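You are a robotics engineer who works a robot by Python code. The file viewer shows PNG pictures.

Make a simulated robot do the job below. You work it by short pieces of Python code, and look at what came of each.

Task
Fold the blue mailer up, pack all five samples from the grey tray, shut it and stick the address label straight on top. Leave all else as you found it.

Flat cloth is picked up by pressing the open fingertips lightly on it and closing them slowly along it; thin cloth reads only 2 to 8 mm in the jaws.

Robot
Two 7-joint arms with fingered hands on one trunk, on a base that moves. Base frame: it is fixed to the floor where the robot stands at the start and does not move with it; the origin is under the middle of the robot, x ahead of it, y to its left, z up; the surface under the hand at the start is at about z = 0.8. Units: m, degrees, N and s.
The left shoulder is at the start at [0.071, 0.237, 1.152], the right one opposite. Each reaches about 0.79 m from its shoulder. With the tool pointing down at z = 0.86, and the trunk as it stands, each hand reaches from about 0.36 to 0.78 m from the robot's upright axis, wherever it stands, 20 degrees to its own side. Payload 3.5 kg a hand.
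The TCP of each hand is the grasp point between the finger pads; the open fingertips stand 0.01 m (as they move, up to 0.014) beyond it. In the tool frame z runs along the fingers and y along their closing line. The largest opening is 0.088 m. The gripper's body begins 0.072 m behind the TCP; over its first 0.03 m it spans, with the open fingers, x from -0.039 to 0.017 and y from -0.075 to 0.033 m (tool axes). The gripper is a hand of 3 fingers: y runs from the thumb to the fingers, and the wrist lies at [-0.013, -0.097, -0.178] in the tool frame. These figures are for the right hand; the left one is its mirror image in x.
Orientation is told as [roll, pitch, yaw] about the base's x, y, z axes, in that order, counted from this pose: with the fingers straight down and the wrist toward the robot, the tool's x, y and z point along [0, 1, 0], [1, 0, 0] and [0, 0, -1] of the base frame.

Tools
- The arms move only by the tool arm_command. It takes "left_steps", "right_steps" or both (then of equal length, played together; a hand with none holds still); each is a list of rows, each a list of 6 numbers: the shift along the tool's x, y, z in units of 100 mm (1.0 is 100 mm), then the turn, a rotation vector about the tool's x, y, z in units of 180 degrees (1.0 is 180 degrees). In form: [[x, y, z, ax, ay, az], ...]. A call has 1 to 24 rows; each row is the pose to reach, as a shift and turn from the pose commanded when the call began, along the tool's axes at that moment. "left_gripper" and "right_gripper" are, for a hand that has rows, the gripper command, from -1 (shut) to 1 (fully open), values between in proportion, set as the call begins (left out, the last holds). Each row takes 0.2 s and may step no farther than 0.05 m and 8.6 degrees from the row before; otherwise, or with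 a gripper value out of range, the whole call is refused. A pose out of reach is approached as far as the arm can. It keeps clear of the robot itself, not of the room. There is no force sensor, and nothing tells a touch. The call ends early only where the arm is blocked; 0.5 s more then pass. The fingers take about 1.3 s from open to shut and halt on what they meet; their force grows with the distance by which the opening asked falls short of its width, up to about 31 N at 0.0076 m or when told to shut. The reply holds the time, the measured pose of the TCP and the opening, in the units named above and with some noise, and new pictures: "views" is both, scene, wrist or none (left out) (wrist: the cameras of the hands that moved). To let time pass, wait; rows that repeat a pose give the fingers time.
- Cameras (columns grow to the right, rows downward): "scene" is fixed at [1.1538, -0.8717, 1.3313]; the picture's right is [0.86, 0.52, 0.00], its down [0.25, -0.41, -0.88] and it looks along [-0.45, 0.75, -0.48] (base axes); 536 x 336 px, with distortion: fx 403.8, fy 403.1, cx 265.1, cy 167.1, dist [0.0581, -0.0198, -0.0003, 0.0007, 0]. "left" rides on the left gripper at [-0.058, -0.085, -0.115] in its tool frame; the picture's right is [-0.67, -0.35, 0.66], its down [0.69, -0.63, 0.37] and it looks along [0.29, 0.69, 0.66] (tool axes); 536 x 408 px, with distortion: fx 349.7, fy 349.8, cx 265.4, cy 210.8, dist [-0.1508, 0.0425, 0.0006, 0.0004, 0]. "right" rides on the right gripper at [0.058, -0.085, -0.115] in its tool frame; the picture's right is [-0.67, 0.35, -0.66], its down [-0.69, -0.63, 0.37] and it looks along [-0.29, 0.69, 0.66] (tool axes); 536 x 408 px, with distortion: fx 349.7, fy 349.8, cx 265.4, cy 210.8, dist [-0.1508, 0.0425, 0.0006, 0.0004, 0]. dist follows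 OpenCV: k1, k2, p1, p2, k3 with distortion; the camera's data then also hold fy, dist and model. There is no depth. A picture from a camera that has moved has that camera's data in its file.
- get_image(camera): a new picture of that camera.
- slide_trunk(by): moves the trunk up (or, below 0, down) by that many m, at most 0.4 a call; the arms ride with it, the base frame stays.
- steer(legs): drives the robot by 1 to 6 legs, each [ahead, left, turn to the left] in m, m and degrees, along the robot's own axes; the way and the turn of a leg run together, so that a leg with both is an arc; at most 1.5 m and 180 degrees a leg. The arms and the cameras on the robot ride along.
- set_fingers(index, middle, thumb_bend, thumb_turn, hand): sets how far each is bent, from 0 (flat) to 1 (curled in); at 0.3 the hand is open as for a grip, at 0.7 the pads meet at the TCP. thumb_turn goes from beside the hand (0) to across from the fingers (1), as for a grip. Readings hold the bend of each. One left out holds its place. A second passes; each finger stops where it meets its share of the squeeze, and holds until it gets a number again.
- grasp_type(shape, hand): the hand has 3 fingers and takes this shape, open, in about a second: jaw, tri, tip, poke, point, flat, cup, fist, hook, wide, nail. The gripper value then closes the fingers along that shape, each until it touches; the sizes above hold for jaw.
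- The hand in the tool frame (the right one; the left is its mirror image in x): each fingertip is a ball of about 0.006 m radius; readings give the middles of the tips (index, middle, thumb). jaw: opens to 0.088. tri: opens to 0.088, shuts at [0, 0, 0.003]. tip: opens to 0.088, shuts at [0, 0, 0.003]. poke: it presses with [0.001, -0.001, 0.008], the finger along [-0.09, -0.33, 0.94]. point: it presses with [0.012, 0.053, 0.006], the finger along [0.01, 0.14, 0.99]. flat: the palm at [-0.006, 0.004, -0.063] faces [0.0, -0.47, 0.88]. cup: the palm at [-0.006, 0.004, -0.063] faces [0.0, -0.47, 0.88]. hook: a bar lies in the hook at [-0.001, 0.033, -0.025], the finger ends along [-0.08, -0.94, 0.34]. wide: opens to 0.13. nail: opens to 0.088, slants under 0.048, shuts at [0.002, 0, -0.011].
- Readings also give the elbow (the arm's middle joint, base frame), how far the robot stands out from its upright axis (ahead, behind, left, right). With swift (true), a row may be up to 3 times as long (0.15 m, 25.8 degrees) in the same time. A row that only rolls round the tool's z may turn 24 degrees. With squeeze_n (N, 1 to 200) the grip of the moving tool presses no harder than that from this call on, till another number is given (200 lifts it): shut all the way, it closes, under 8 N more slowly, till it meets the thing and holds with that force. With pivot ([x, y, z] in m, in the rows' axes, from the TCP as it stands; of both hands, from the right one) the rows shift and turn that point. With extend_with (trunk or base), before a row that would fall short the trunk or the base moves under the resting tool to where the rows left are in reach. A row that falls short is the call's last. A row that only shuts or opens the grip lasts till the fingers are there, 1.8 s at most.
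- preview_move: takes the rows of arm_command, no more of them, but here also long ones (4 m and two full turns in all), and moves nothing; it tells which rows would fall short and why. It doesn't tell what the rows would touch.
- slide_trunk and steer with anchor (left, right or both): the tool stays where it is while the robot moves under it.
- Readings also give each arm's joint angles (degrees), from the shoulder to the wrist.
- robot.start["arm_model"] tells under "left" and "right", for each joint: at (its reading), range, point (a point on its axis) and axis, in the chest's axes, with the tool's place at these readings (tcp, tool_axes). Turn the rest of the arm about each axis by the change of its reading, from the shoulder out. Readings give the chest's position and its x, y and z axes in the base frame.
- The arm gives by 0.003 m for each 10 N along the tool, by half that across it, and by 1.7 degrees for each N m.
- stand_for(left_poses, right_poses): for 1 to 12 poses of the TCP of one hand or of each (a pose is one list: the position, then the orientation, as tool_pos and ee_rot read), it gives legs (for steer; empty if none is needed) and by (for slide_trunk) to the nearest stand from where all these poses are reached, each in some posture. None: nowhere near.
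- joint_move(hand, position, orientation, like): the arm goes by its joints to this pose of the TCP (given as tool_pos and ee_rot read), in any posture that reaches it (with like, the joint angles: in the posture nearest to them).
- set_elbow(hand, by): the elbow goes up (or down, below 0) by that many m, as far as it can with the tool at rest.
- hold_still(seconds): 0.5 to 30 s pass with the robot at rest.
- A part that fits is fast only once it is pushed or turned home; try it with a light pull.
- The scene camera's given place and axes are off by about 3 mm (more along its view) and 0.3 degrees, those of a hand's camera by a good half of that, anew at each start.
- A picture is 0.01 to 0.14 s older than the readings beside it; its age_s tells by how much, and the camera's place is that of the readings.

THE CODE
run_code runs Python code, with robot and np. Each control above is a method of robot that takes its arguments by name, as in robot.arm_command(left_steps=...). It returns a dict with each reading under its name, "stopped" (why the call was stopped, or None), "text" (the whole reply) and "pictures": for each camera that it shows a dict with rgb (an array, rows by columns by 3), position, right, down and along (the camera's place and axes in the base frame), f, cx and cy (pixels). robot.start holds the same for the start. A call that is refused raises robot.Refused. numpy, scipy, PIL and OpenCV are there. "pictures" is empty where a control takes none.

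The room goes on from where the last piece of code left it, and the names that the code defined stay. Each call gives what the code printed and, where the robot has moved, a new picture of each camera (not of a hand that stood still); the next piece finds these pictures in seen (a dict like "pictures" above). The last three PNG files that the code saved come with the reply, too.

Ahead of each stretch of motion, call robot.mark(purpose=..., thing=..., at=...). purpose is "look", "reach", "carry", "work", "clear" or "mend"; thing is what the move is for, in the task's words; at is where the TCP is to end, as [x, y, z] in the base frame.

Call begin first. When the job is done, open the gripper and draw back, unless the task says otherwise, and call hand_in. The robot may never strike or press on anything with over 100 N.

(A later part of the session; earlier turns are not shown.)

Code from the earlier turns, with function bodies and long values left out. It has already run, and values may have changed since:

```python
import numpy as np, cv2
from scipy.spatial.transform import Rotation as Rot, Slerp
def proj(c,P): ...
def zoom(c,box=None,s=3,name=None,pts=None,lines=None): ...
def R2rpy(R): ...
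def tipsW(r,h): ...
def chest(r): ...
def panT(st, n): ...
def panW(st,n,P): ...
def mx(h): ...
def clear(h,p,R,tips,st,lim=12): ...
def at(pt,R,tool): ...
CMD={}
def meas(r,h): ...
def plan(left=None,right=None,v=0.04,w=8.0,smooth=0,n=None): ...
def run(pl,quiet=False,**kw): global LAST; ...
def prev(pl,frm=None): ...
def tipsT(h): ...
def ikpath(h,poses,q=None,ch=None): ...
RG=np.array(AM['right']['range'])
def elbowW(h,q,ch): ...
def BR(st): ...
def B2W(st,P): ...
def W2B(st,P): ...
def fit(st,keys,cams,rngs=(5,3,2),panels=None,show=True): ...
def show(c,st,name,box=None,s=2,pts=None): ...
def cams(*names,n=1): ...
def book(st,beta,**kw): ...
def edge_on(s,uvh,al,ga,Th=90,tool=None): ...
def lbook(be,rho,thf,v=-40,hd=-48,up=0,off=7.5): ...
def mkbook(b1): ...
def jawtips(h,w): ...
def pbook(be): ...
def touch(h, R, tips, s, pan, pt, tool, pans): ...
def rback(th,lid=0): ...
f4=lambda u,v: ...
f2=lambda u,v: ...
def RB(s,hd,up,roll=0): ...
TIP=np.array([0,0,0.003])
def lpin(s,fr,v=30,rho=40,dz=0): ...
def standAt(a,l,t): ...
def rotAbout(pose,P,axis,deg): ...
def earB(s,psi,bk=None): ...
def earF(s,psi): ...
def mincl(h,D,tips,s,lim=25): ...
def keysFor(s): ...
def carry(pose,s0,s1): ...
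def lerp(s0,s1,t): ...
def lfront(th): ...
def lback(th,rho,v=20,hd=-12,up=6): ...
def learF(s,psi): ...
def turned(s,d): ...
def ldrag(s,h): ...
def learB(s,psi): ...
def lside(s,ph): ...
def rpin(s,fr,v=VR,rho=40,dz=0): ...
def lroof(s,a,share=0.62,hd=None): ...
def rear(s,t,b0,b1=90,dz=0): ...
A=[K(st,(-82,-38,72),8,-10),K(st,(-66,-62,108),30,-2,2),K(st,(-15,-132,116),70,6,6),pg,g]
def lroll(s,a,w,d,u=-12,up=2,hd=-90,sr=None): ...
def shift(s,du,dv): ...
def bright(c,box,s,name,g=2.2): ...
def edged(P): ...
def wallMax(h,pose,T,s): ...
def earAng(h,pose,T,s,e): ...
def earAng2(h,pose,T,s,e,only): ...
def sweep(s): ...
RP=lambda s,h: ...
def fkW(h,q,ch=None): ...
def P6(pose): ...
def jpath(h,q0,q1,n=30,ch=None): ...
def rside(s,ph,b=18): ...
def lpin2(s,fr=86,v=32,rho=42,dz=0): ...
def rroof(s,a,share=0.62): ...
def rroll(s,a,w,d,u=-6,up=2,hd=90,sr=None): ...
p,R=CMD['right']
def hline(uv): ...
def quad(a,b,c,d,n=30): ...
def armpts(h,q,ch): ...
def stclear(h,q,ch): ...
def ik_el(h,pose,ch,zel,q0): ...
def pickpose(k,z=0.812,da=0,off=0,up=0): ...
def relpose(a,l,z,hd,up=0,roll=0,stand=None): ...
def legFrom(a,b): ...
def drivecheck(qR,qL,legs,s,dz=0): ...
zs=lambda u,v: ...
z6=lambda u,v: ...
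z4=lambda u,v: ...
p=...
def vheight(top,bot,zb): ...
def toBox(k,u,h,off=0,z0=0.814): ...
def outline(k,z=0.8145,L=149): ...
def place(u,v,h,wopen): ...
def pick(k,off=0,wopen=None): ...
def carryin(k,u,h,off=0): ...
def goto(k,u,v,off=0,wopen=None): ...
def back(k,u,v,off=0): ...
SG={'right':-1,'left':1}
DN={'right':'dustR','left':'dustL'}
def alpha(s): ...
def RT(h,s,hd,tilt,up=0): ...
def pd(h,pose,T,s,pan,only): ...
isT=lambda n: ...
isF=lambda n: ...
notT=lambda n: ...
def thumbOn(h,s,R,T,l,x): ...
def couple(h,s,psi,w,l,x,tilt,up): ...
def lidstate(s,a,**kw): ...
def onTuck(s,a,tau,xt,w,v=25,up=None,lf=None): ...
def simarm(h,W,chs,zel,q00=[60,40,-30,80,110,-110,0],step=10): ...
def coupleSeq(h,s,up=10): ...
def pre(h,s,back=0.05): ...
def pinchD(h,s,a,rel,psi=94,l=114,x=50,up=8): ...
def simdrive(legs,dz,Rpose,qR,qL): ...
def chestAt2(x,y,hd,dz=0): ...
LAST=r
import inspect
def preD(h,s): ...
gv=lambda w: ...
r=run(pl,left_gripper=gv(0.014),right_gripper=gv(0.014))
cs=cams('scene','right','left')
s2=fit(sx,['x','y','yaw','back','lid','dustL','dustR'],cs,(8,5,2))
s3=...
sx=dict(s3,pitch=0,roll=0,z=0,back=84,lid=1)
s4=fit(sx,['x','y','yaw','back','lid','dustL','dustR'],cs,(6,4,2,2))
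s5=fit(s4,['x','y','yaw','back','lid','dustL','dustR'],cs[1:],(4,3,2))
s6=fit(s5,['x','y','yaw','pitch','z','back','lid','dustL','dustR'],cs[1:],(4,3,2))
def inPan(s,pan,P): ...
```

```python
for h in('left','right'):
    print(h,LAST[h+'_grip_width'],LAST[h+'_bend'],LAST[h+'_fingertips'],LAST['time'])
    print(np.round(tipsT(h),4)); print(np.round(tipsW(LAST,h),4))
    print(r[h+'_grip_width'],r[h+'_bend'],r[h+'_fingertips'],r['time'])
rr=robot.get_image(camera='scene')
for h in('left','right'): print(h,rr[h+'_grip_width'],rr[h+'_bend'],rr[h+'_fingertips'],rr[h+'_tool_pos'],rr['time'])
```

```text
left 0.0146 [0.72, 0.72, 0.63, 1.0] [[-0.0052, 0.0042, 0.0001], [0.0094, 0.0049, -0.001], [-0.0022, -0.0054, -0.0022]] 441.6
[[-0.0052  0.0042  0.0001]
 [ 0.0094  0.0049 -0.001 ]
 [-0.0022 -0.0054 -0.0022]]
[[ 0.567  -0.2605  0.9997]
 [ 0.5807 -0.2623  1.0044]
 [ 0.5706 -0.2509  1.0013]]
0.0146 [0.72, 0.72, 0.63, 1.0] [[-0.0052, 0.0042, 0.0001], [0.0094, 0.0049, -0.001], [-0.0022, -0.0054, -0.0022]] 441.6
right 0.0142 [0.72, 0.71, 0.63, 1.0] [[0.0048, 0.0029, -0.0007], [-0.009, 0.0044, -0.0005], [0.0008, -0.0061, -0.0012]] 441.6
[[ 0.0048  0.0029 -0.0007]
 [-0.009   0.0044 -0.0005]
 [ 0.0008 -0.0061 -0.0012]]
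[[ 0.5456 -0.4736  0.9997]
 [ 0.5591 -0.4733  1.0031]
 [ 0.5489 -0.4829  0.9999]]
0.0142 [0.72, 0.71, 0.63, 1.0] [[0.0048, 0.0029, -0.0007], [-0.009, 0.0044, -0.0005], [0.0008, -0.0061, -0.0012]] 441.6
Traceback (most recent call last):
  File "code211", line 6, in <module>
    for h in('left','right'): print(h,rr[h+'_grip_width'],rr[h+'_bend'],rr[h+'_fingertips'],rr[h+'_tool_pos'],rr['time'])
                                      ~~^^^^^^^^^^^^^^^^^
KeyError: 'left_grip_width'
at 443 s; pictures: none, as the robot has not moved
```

```python
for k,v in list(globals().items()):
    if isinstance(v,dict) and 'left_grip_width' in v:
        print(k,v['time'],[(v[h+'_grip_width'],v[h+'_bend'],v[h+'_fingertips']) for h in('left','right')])
print(LAST['text'])
c3=cams('scene','right','left',n=3)
zoom(c3[0],(50,110,130,180),10,'z0.png')
zoom(c3[1],(190,200,330,350),6,'z1.png')
zoom(c3[2],(200,200,340,350),6,'z2.png')
```

```text
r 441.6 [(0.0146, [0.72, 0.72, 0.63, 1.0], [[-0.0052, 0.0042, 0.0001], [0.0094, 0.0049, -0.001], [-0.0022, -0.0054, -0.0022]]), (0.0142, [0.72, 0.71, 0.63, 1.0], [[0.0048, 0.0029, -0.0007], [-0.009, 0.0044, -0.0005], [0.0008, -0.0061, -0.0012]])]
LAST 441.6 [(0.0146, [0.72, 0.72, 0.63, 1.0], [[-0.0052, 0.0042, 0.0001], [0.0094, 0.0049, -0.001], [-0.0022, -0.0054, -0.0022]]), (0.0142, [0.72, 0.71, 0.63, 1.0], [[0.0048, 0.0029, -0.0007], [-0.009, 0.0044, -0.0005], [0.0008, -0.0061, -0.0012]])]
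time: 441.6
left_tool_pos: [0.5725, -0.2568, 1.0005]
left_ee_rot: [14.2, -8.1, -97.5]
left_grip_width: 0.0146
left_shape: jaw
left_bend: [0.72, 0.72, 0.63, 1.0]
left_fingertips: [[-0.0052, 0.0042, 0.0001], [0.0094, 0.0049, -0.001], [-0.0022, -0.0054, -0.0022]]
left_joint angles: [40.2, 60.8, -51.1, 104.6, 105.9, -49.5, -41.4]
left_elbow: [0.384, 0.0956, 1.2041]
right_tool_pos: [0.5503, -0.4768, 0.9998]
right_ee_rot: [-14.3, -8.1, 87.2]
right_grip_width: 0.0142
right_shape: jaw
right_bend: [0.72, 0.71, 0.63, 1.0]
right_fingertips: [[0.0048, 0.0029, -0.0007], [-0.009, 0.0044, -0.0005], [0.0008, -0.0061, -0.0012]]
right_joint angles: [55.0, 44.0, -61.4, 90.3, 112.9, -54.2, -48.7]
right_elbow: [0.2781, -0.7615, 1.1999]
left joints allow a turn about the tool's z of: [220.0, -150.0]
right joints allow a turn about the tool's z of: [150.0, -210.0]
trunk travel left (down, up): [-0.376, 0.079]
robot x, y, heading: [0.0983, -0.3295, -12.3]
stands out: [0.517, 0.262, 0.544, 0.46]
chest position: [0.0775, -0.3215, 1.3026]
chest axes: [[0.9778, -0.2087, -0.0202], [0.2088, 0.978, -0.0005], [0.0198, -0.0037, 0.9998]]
at 443 s; pictures: z0.png, z1.png, z2.png
```

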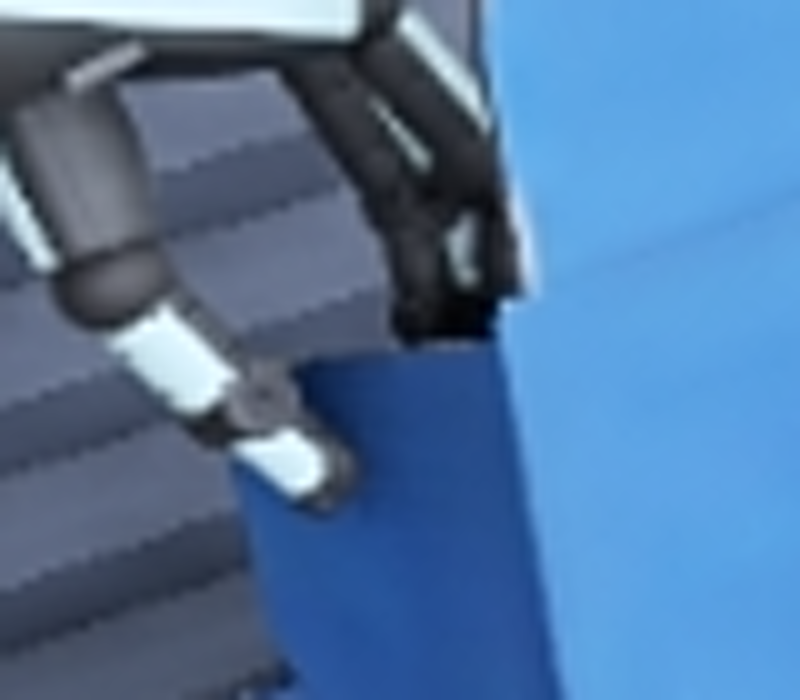

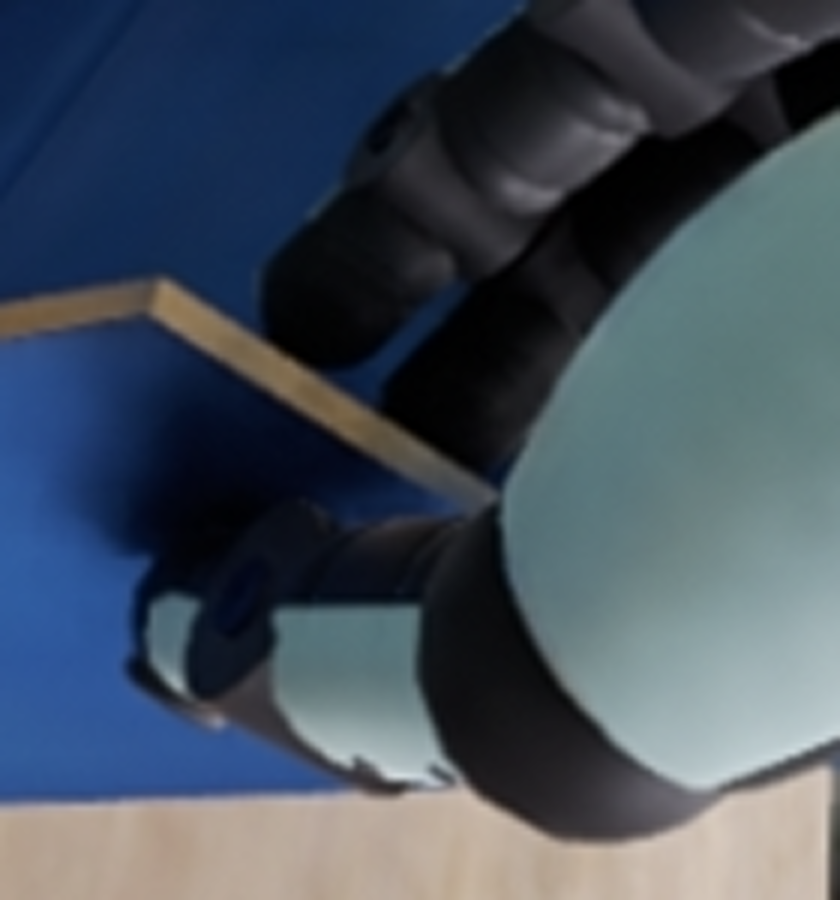

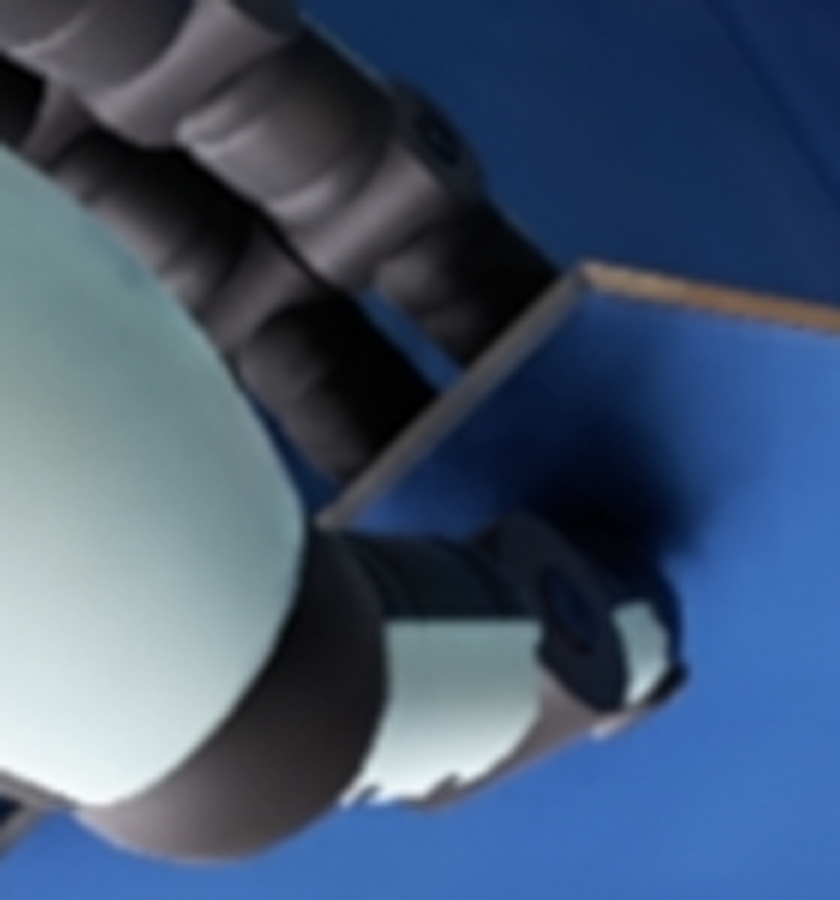

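```python
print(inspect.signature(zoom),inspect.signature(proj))
for c,h,box in((c3[1],'right',(190,200,330,350)),(c3[2],'left',(200,200,340,350))):
    p,R=meas(LAST,h)
    A=np.array(tipsW(LAST,h)); Bn=p+jawtips(h,0.014)@R.T
    print(h,np.round(proj(c,A),1).tolist(),np.round(proj(c,Bn),1).tolist())
    zoom(c,box,6,'z%s.png'%h,pts=np.r_[proj(c,A),proj(c,Bn)])
A=np.array(tipsW(LAST,'right')); p,R=meas(LAST,'right'); Bn=p+jawtips('right',0.014)@R.T
zoom(c3[2],(150,50,260,150),8,'z0.png',pts=np.r_[proj(c3[2],A),proj(c3[2],Bn)])
```

```text
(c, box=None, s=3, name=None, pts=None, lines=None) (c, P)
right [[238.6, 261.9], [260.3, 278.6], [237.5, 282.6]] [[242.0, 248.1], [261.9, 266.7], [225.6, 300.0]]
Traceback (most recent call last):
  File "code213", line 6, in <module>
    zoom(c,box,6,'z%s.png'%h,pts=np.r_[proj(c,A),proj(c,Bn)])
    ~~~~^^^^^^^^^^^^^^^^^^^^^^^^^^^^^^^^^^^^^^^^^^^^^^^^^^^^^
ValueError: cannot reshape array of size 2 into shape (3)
at 443 s; pictures: none, as the robot has not moved
```

```python
for c,h,box in((c3[1],'right',(190,200,330,350)),(c3[2],'left',(200,200,340,350))):
    p,R=meas(LAST,h)
    A=np.array(tipsW(LAST,h)); Bn=p+jawtips(h,0.014)@R.T
    zoom(c,box,6,'z%s.png'%h,pts=np.r_[A,Bn])
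A=np.array(tipsW(LAST,'right')); p,R=meas(LAST,'right'); Bn=p+jawtips('right',0.014)@R.T
zoom(c3[2],(150,50,260,150),8,'z0.png',pts=np.r_[A,Bn])
```

```text
at 443 s; pictures: zright.png, zleft.png, z0.png
```

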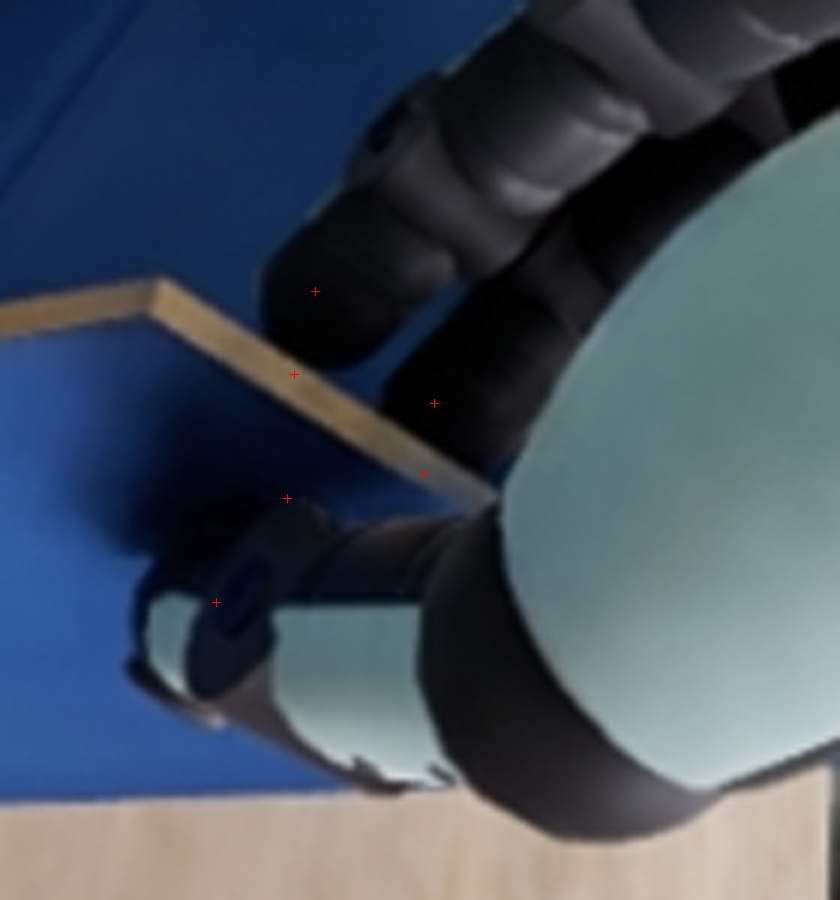

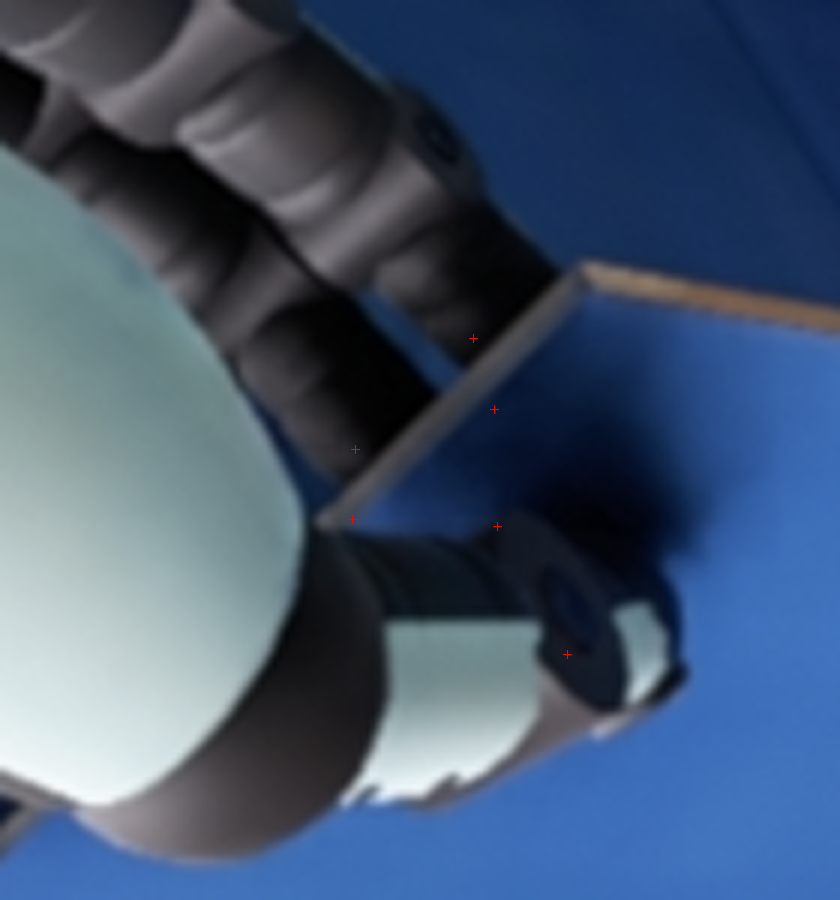

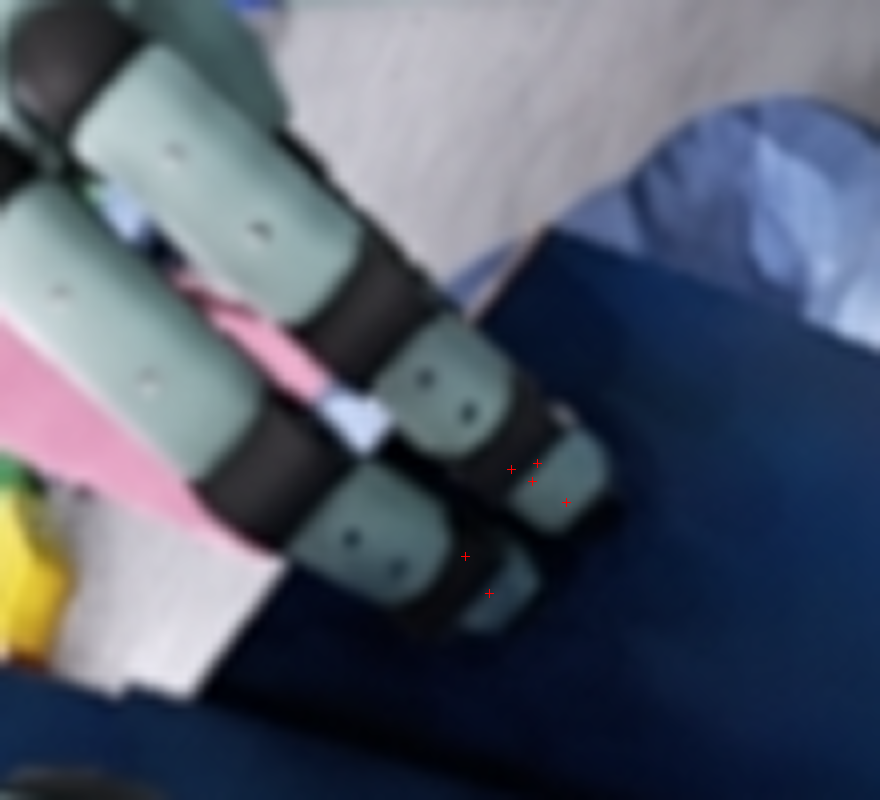

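```python
sB=dict(s5); sB['back']=83; sB['lid']=3
LX={}
for h in('left','right'):
    p,R=CMD[h]; F=inPan(s5,DN[h],p+R@TIP); LX[h]=(F[0]-155,abs(F[1])-114); print(h,np.round(LX[h],1),round(F[2],1))
def pinchG(h,s,rel,l,x,psi=94,up=8):
    s=dict(s,**{DN[h]:psi}); return at(panW(s,DN[h],(155+l,SG[h]*(114+x),0)),RT(h,s,90,alpha(s)+rel,up),TIP)
PG={h:pinchG(h,sB,18,*LX[h]) for h in LX}
for h in PG: print(h,np.round((PG[h][0]-CMD[h][0])*1000,1),np.round(R2rpy(PG[h][1]),1))
robot.mark(purpose='reach',thing='dust flaps of the mailer lid',at=list(PG['right'][0]))
pl=plan(left=[PG['left']],right=[PG['right']],n=1)
pl={h:v+[v[-1]] for h,v in pl.items()}
r=run(pl,left_gripper=-1,right_gripper=-1)
cs=cams('scene','right','left')
s2=fit(dict(sB,dustL=94,dustR=94),['x','y','yaw','back','lid','dustL','dustR'],cs,(10,6,4,2))
for i,c in enumerate(cs): show(c,s2,'v%d.png'%i,(20,40,300,280) if i==0 else None,3 if i==0 else 2)
for h in('left','right'): print(h,LAST[h+'_grip_width'],LAST[h+'_bend'],LAST[h+'_fingertips'])
```

```text
left [115.8  43.8] 1.8
right [116.4  34.5] 2.4
left [-2.7  8.5  0.4] [ 14.1  -7.8 -99.3]
right [-1.8  6.7  0.3] [-14.1  -7.8  84.6]
  > left joints allow a turn about the tool's z of: [220.0, -150.0]
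  > right joints allow a turn about the tool's z of: [140.0, -210.0]
left t 443.8 [ 0.5691 -0.2477  0.9995] [ 14.1  -7.9 -99.3] err mm [-0.1 -0.9  0.8] deg 0.1 w 0.003 q [ 39  62 -50 104 109 -51 -45]
right t 443.8 [ 0.5478 -0.4685  1.0007] [-14.1  -8.   84.4] err mm [-2.1  1.   2.1] deg 0.3 w 0.0025 q [ 55  44 -63  92 108 -52 -44]
{'x': (0.5006, 0.2), 'y': (-0.3449, 0.3), 'yaw': (-7.1, 0.1), 'back': (81.8, 0.5), 'lid': (4.3, 0.8), 'dustL': (101.0, 1.0), 'dustR': (80.1, 0.7)} n 314 med 0.58
left 0.003 [0.7, 0.71, 0.65, 1.0] [[-0.0049, 0.0019, 0.0029], [0.0085, 0.0036, 0.0029], [-0.0003, -0.0143, 0.0026]]
right 0.0025 [0.7, 0.71, 0.66, 1.0] [[0.0049, 0.0045, 0.0039], [-0.0102, 0.0042, 0.0038], [0.0005, -0.0149, 0.0031]]
at 444 s; pictures: scene, right, left, v0.png, v1.png, v2.png
```

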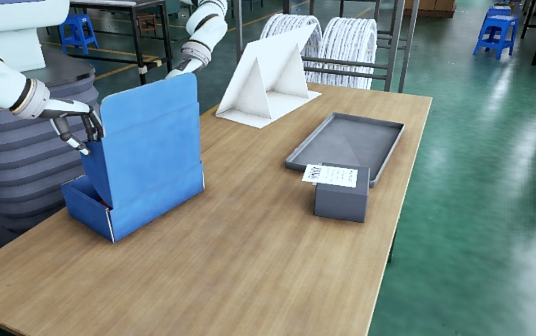

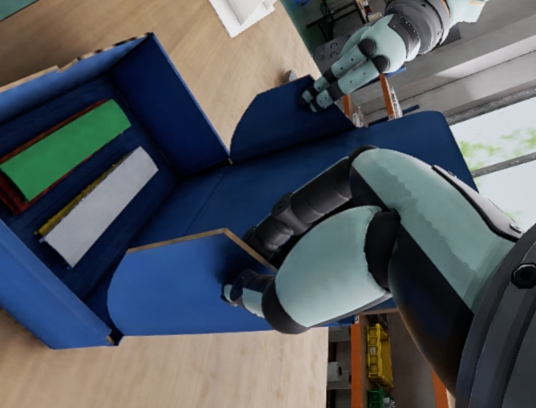

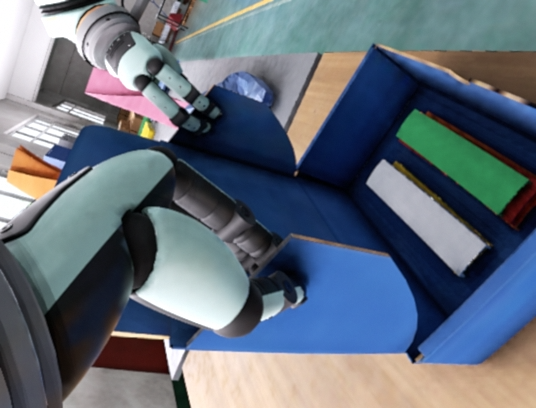

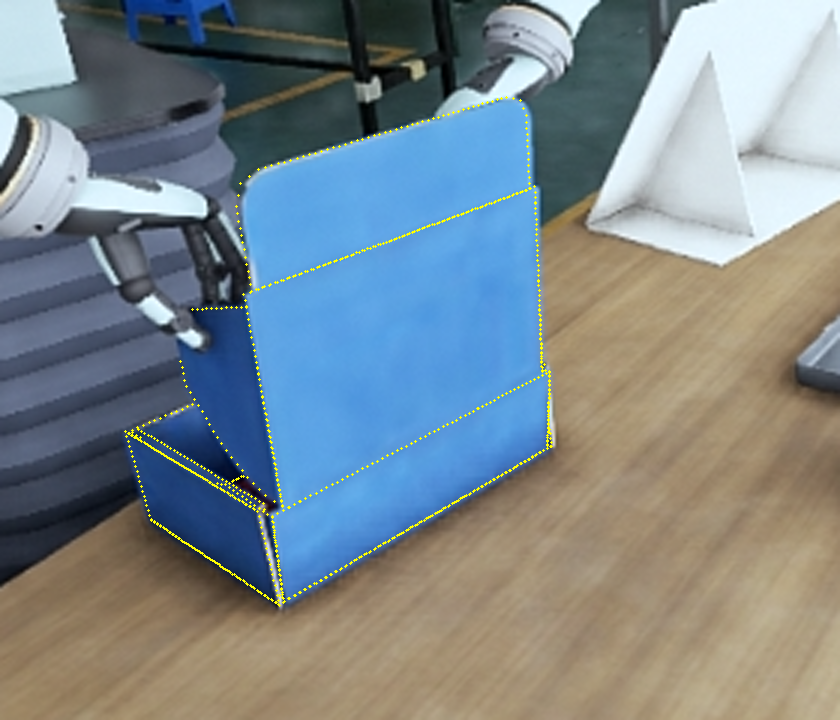

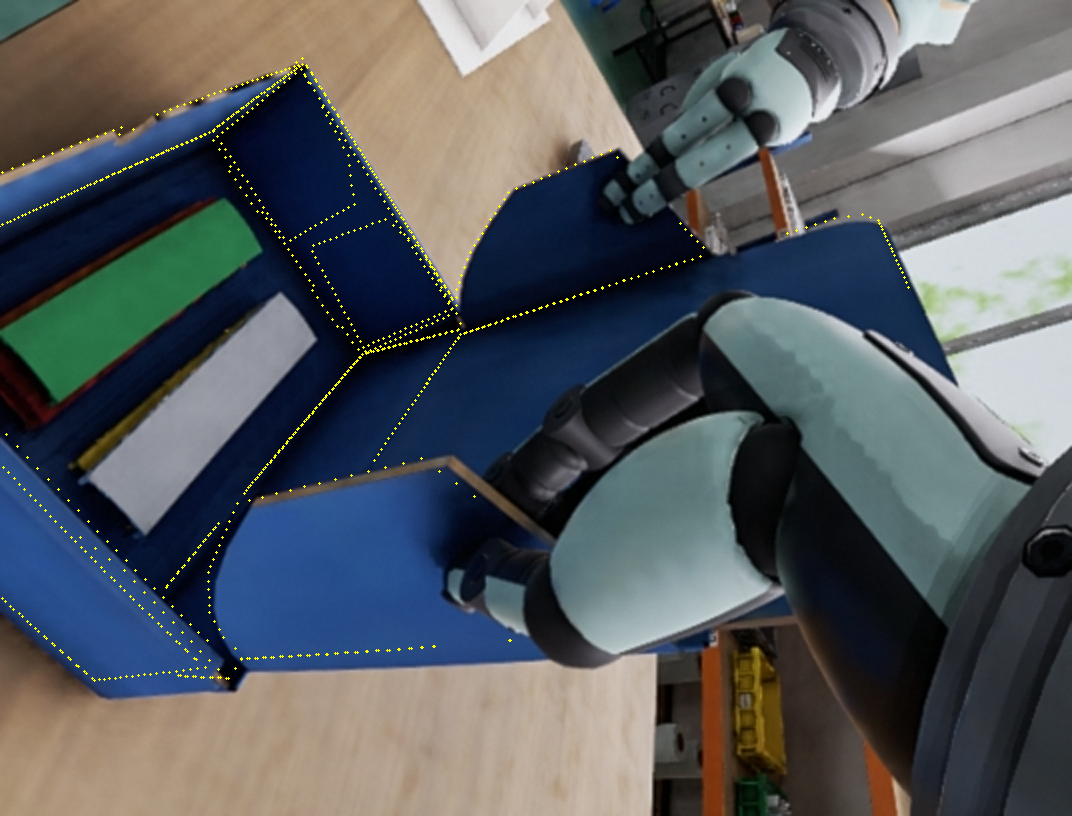

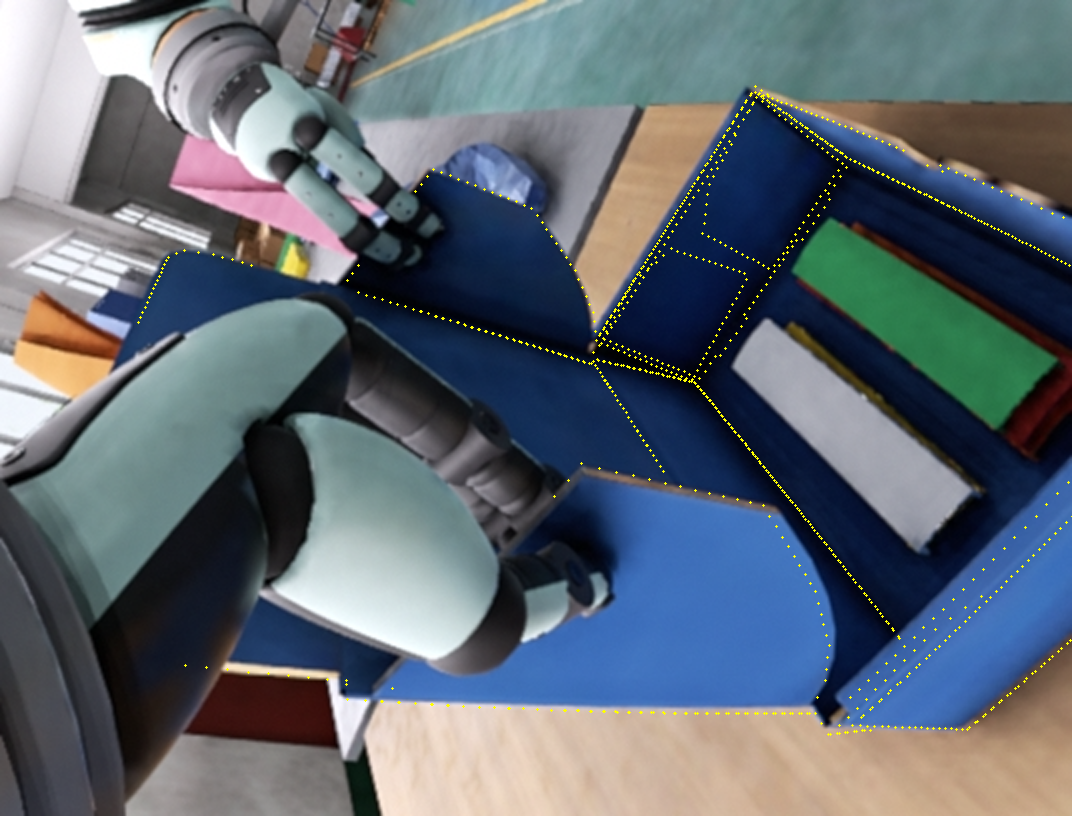

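```python
s6=fit(dict(s2,z=0.002,pitch=-0.5),['x','y','yaw','pitch','z','roll','back','lid','dustL','dustR'],cs,(4,3,2))
PP={h:np.array([0,-0.0053,0.003]) for h in('left','right')}   # pinch centre in the tool frame
for h in PP:
    p,R=meas(LAST,h); F=inPan(s6,DN[h],p+R@PP[h]); print(h,np.round([F[0]-155,abs(F[1])-114,F[2]],1))
vv=BR(s2)@np.array([0,1.,0]); dn=np.array([0,0,-1.])
def turnAt(pose,pt,deg):
    Rz_=Rot.from_euler('z',deg,degrees=True).as_matrix(); c=pose[0]+pose[1]@pt
    return (c+Rz_@(pose[0]-c),Rz_@pose[1])
A={h:(CMD[h][0]+0.0045*dn,CMD[h][1]) for h in PP}
Bq={'left':(A['left'][0]+0.004*vv,A['left'][1]),'right':turnAt((A['right'][0]+0.010*vv,A['right'][1]),PP['right'],-7)}
print(np.round(R2rpy(Bq['right'][1]),1), np.round(R2rpy(RT('right',sB,97,alpha(sB)+18,8)),1))
```

```text
{'x': (0.5004, 0.3), 'y': (-0.3458, 0.3), 'yaw': (-7.1, 0.1), 'pitch': (0.4, 0.3), 'z': (0.0019, 0.3), 'roll': (-0.7, 0.1), 'back': (82.2, 0.6), 'lid': (4.2, 1.0), 'dustL': (102.5, 1.1), 'dustR': (79.0, 0.9)} n 344 med 0.63
left [116.2  41.4  -3.5]
right [115.2  36.   -2.1]
[-14.1  -7.8  77.6] [-14.   -6.1  91.4]
at 444 s; pictures: none, as the robot has not moved
```

```python
A={'left':(CMD['left'][0]+0.003*dn,CMD['left'][1]),'right':(CMD['right'][0]+0.0055*dn,CMD['right'][1])}
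Bq={'left':(A['left'][0]+0.0045*vv,A['left'][1]),'right':turnAt((A['right'][0]+0.0105*vv,A['right'][1]),PP['right'],-7)}
robot.mark(purpose='work',thing='dust flaps of the mailer lid',at=list(Bq['right'][0]))
pl=plan(left=[A['left'],Bq['left']],right=[A['right'],Bq['right']],v=0.005,w=4)
print(len(pl['left']))
r=run(pl)
cs=cams('scene','right','left')
s2=fit(dict(s6,dustL=97,dustR=92,z=0,pitch=0,roll=0),['x','y','yaw','back','lid','dustL','dustR'],cs,(10,6,4,2))
s6=fit(s2,['x','y','yaw','pitch','z','roll','back','lid','dustL','dustR'],cs,(4,3,2))
for i,c in enumerate(cs): show(c,s6,'v%d.png'%i,(20,40,300,280) if i==0 else None,3 if i==0 else 2)
for h in('left','right'): print(h,LAST[h+'_grip_width'],LAST[h+'_bend'],LAST[h+'_fingertips'])
```

```text
5
  > left joints allow a turn about the tool's z of: [220.0, -150.0]
  > right joints allow a turn about the tool's z of: [130.0, -220.0]
left t 445.7 [ 0.5686 -0.2448  0.998 ] [ 14.3  -8.  -99.3] err mm [-1.2 -2.5  2.3] deg 0.3 w 0.0001 q [ 39  62 -50 104 110 -51 -46]
right t 445.7 [ 0.5496 -0.4609  0.9969] [-14.3  -7.9  77.6] err mm [-2.2 -1.8  3.8] deg 0.2 w 0.0013 q [ 57  44 -66  95  97 -45 -30]
{'x': (0.5037, 0.2), 'y': (-0.3498, 0.3), 'yaw': (-6.6, 0.1), 'back': (82.2, 0.6), 'lid': (4.5, 0.9), 'dustL': (92.1, 1.3), 'dustR': (99.3, 0.7)} n 316 med 0.59
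{'x': (0.5037, 0.3), 'y': (-0.3496, 0.4), 'yaw': (-6.8, 0.1), 'pitch': (0.4, 0.3), 'z': (0.0002, 0.3), 'roll': (-0.3, 0.1), 'back': (82.4, 0.6), 'lid': (5.1, 0.9), 'dustL': (93.1, 1.0), 'dustR': (98.4, 0.8)} n 329 med 0.61
left 0.0001 [0.71, 0.72, 0.66, 1.0] [[-0.0048, 0.0007, 0.0025], [0.0095, 0.0007, 0.0016], [0.0001, -0.0092, 0.0012]]
right 0.0013 [0.72, 0.72, 0.67, 1.0] [[0.0047, 0.0016, 0.0018], [-0.0089, 0.002, 0.0019], [0.001, -0.0081, 0.0002]]
at 446 s; pictures: scene, right, left, v0.png, v1.png, v2.png
```

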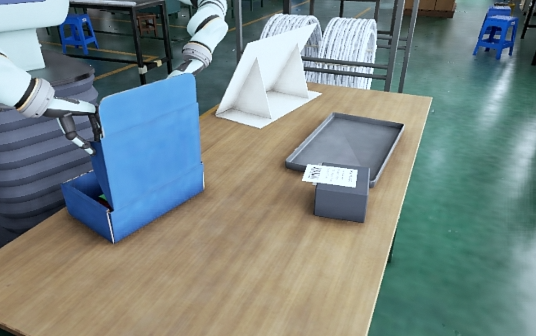

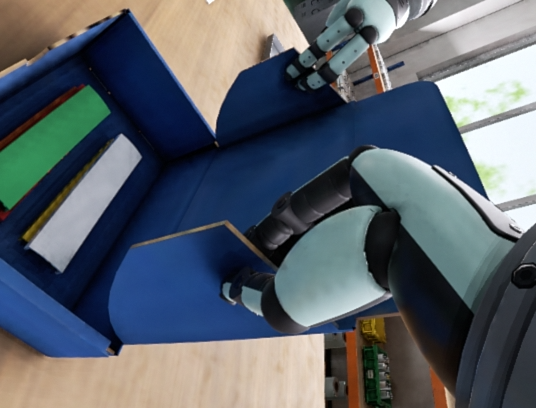

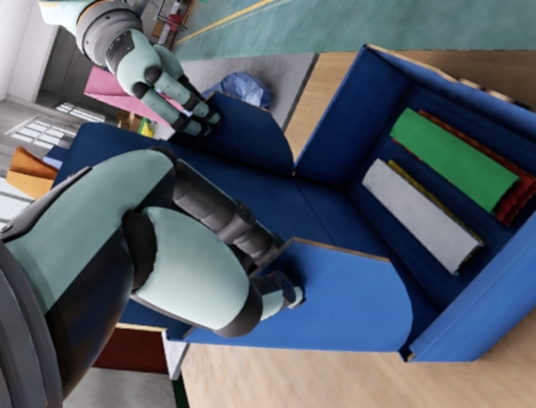

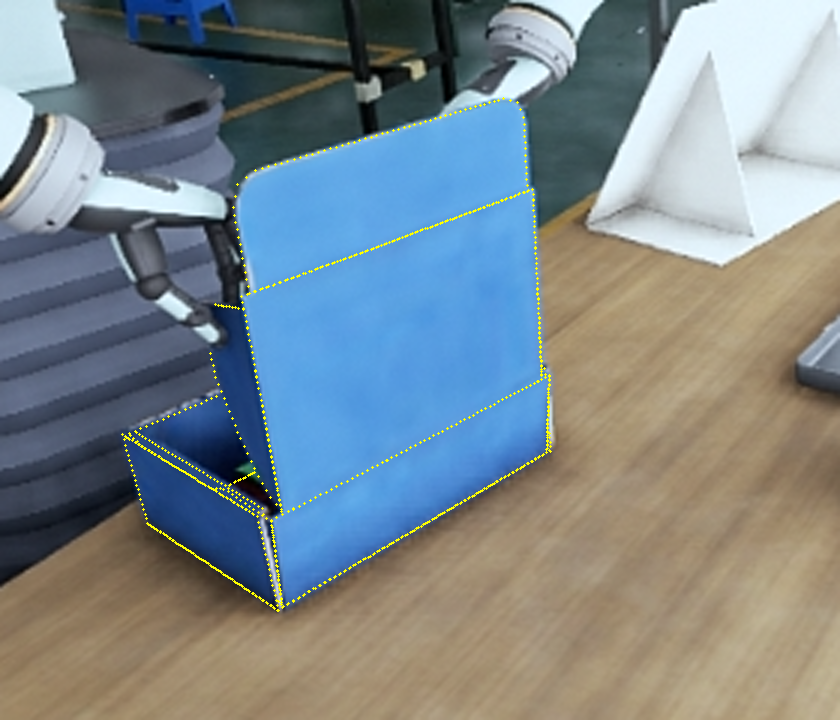

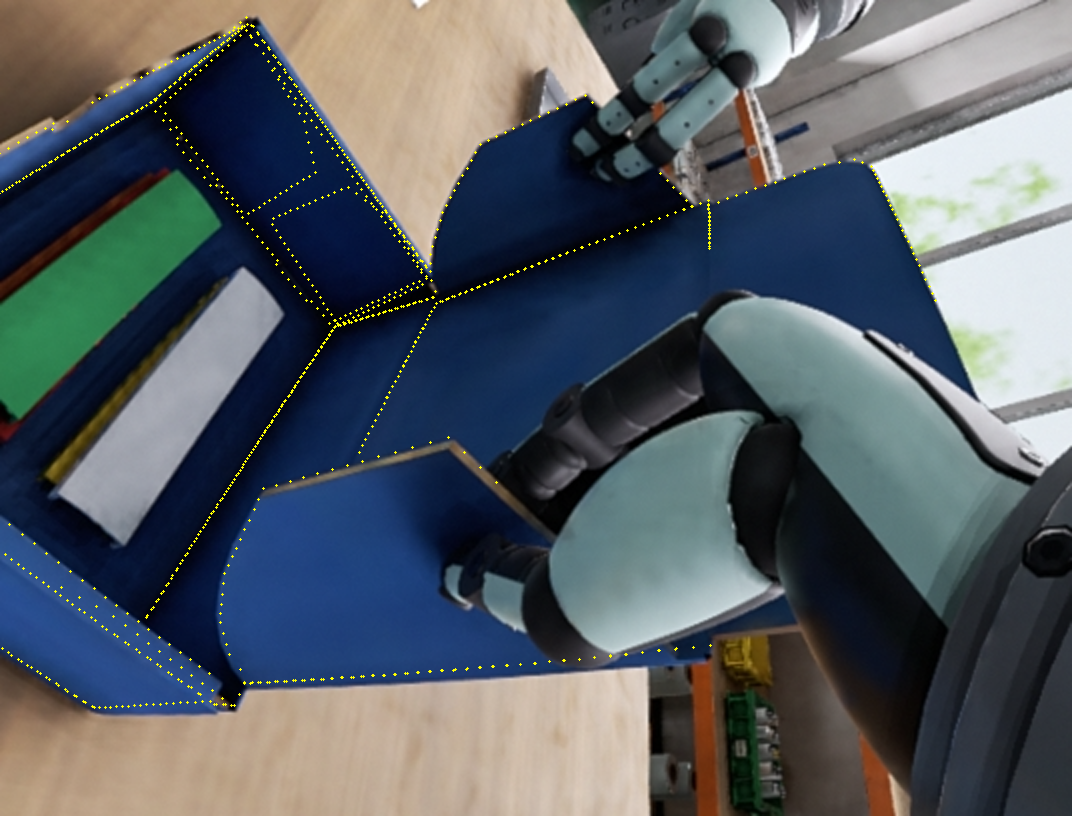

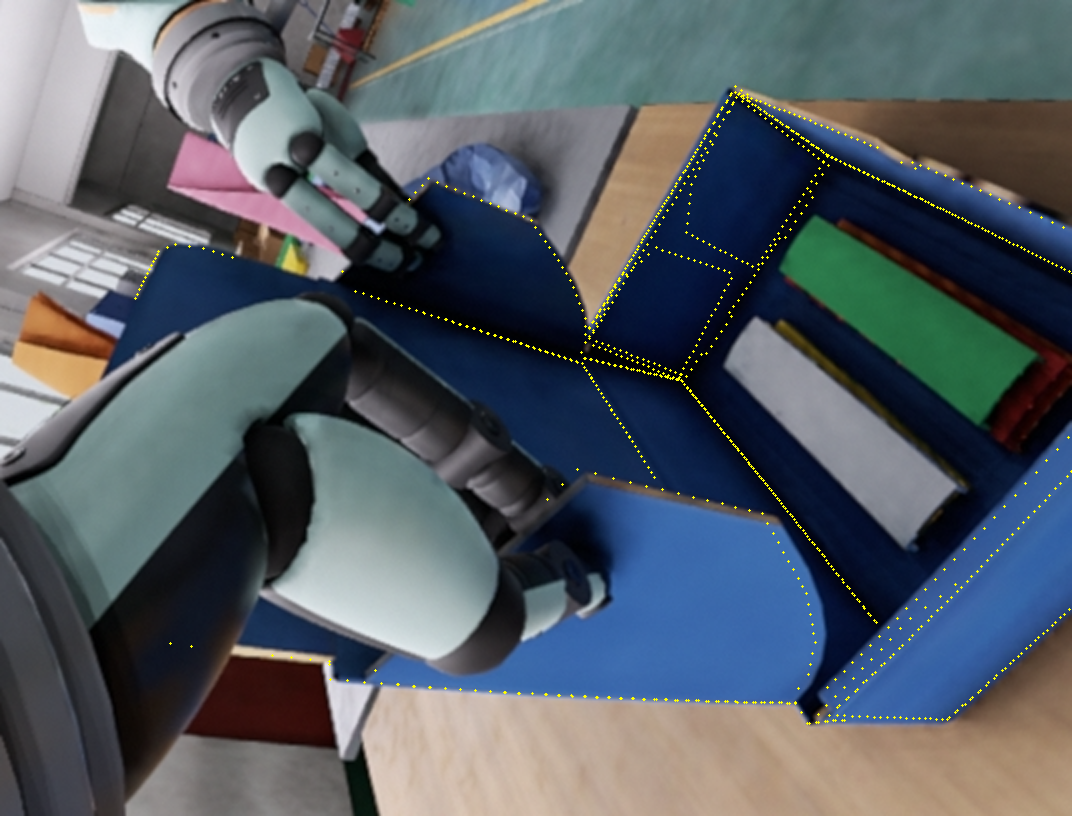

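```python
s_=dict(s2,dustL=92.6,dustR=98.8,back=82.3,lid=4.7)
PP={h:np.array([0,-0.0035,0.002]) for h in('left','right')}
for h in PP:
    p,R=meas(LAST,h); F=inPan(s_,DN[h],p+R@PP[h]); print(h,np.round([F[0]-155,abs(F[1])-114,F[2]],1))
print('alpha',alpha(s_))
S0=dict(s_); C0={h:CMD[h] for h in CMD}
def frameW(s,pan):
    Rp,t=panT(s,pan); return B2W(s,t),BR(s)@Rp
def ride(h,s,extra=0,S=None,C=None):
    S=S or S0; C=C or C0
    o0,R0=frameW(S,'lid'); o1,R1=frameW(s,'lid'); p,R=C[h]
    p1=o1+R1@R0.T@(p-o0); Rn=R1@R0.T@R
    c=p1+Rn@PP[h]; E=Rot.from_rotvec(-np.radians(extra)*(BR(s)@np.array([0,1.,0]))).as_matrix()
    return (c+E@(p1-c),E@Rn)
T0={h:np.array([[0.005,0.002,0.003],[-0.009,0.002,0.003],[0,-0.011,0.003]])*mx(h) for h in PP}
for a in (42,46):
  for ex in (0,10,20,30,40):
    out=[]
    for tau in (40,50,60,70,80,90):
        s=lidstate(S0,a,tuck=tau); pose=ride('left',s,ex)
        d=pd('left',pose,T0['left'],s,'tuck',lambda n:True); out.append((tau,round(d[0],1),d[1]))
    c=clear('left',*pose,T0['left'],lidstate(S0,a),25)
    print(a,ex,out,{k:(round(v[0],1),v[1]) for k,v in c.items() if k not in('dustL','tuck')})
```

```text
left [116.4  42.3  -2.9]
right [115.6  37.2   0. ]
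alpha -3.0
42 0 [(40, 4.8, 'palm2'), (50, -5.5, 'palm2'), (60, -10.1, 'palm2'), (70, -7.5, 'm1'), (80, -7.1, 'm1'), (90, -7.5, 'i1')] {}
42 10 [(40, 17.5, 'palm2'), (50, 6.8, 'palm2'), (60, -2.1, 'palm2'), (70, -7.5, 'm1'), (80, -7.5, 'm1'), (90, -7.5, 'm1')] {}
42 20 [(40, 31.3, 'palm2'), (50, 20.3, 'palm2'), (60, 10.5, 'palm2'), (70, 3.2, 'm1'), (80, -4.7, 'm1'), (90, -7.5, 'm1')] {}
42 30 [(40, 42.5, 'm3'), (50, 33.8, 'palm2'), (60, 23.4, 'palm2'), (70, 13.9, 'm1'), (80, 3.4, 'm1'), (90, -6.0, 'm1')] {}
42 40 [(40, 42.6, 'm3'), (50, 42.3, 'm3'), (60, 36.2, 'palm2'), (70, 24.2, 'm1'), (80, 12.8, 'm1'), (90, 2.2, 'm1')] {}
46 0 [(40, 4.8, 'palm2'), (50, -5.5, 'palm2'), (60, -10.1, 'palm2'), (70, -7.5, 'm1'), (80, -7.1, 'm1'), (90, -7.5, 'i1')] {}
46 10 [(40, 17.5, 'palm2'), (50, 6.8, 'palm2'), (60, -2.1, 'palm2'), (70, -7.5, 'm1'), (80, -7.5, 'm1'), (90, -7.5, 'm1')] {}
46 20 [(40, 31.3, 'palm2'), (50, 20.3, 'palm2'), (60, 10.5, 'palm2'), (70, 3.2, 'm1'), (80, -4.7, 'm1'), (90, -7.5, 'm1')] {}
46 30 [(40, 42.5, 'm3'), (50, 33.8, 'palm2'), (60, 23.4, 'palm2'), (70, 13.9, 'm1'), (80, 3.4, 'm1'), (90, -6.0, 'm1')] {}
46 40 [(40, 42.6, 'm3'), (50, 42.3, 'm3'), (60, 36.2, 'palm2'), (70, 24.2, 'm1'), (80, 12.8, 'm1'), (90, 2.2, 'm1')] {'front': (20.7, 'i1'), 'outL': (22.5, 't1'), 'strL': (22.5, 't1'), 'table': (18.2, 'cam')}
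at 446 s; pictures: none, as the robot has not moved
```

```python
AL=[(3,2),(10,6),(18,11),(26,16),(34,21.5),(42,27)]
uu=BR(S0)@np.array([1.,0,0])
def tiltPose(h,a,ex,S=None,C=None,du=0.0):
    S=S or S0
    s=lidstate(S,a); s['back']=min(s['back'],88.5); s['lid']=a+90-s['back']
    p,R=ride(h,s,ex if h=='left' else 0,S,C); return (p+du*uu,R),s
TP={h:[tiltPose(h,a,ex)[0] for a,ex in AL] for h in('left','right')}
pl=plan(left=TP['left'],right=TP['right'],v=0.015,w=6)
print(len(pl['left'])); prev(pl)
for h in TP:
    for (q,e),P_ in zip(ikpath(h,TP[h]),TP[h]): print(h,np.round(q),round(e,4),np.round(P_[0],3))
```

```text
14
left [ 33.  65. -50. 112.  97. -42. -46.] 0.0001 [ 0.549 -0.24   0.992]
left [ 25.  66. -48. 119.  76. -33. -43.] 0.0002 [ 0.536 -0.238  0.985]
left [ 12.  62. -42. 123.  52. -27. -42.] 0.0 [ 0.521 -0.237  0.975]
left [  1.  55. -37. 123.  33. -18. -50.] 0.0 [ 0.509 -0.235  0.964]
left [ -8.  48. -35. 118.  17.  -3. -62.] 0.0 [ 0.498 -0.234  0.95 ]
left [-13.  41. -34. 109.   3.  15. -75.] 0.0 [ 0.488 -0.233  0.935]
right [ 54.  46. -67. 102.  83. -39. -25.] 0.0001 [ 0.532 -0.457  0.99 ]
right [ 48.  47. -66. 108.  66. -36. -19.] 0.0 [ 0.518 -0.455  0.984]
right [ 40.  47. -63. 113.  49. -35. -16.] 0.0001 [ 0.504 -0.454  0.976]
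right [ 31.  45. -59. 115.  34. -33. -17.] 0.0001 [ 0.491 -0.452  0.965]
right [ 22.  42. -56. 115.  21. -27. -22.] 0.0001 [ 0.48  -0.451  0.953]
right [ 13.  39. -53. 113.   8. -19. -27.] 0.0 [ 0.471 -0.45   0.939]
at 446 s; pictures: scene
```

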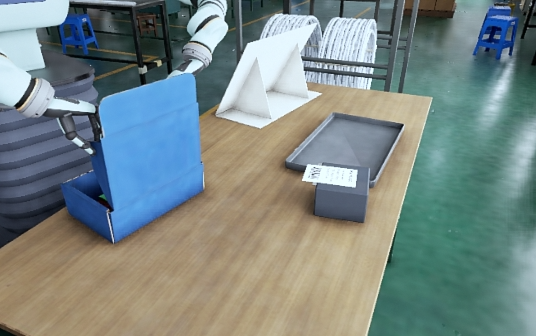

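```python
print(prev(pl)); print(RG)
ch=chest(LAST) if 'r' in inspect.signature(chest).parameters else None
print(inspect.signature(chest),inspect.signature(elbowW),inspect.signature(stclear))
```

```text
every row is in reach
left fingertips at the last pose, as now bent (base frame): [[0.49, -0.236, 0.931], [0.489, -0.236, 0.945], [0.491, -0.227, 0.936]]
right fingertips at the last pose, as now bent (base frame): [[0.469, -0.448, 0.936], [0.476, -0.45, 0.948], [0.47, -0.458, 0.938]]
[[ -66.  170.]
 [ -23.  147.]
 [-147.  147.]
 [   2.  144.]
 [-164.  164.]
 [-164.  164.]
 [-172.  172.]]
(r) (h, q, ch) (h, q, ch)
at 446 s; pictures: scene
```

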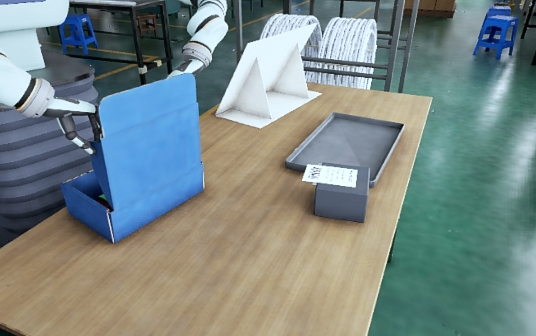

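```python
robot.mark(purpose='work',thing='mailer lid',at=list(TP['right'][2][0]))
pl=plan(left=TP['left'][:3],right=TP['right'][:3],v=0.012,w=5)
print(len(pl['left']))
r=run(pl)
cs=cams('scene','right','left')
sx=tiltPose('left',18,0)[1]
s2=fit(sx,['x','y','yaw','back','lid','dustL','dustR'],cs,(10,6,4,2))
print(alpha(s2))
for i,c in enumerate(cs): show(c,s2,'v%d.png'%i,(20,40,300,280) if i==0 else None,3 if i==0 else 2)
print(stclear('left',np.array(r['left_joint angles']),chest(r)))
```

```text
8
  > left joints allow a turn about the tool's z of: [290.0, -80.0]
  > right joints allow a turn about the tool's z of: [70.0, -290.0]
left t 447.6 [ 0.5194 -0.2373  0.976 ] [  46.1   -5.2 -102.9] err mm [-2.1 -0.6  0.7] deg 0.2 w 0.0001 q [ 12  61 -41 124  51 -28 -42]
right t 447.6 [ 0.5038 -0.4539  0.9785] [-35.   -9.2  80.8] err mm [-0.5 -0.3  2.8] deg 0.3 w 0.0012 q [ 39  47 -61 113  52 -37 -18]
{'x': (0.5057, 0.3), 'y': (-0.3506, 0.3), 'yaw': (-6.2, 0.2), 'back': (89.6, 0.7), 'lid': (17.4, 1.0), 'dustL': (90.3, 1.1), 'dustR': (99.7, 0.7)} n 288 med 0.51
17.00116615209312
0.13554555193198828
at 448 s; pictures: scene, right, left, v0.png, v1.png, v2.png
```

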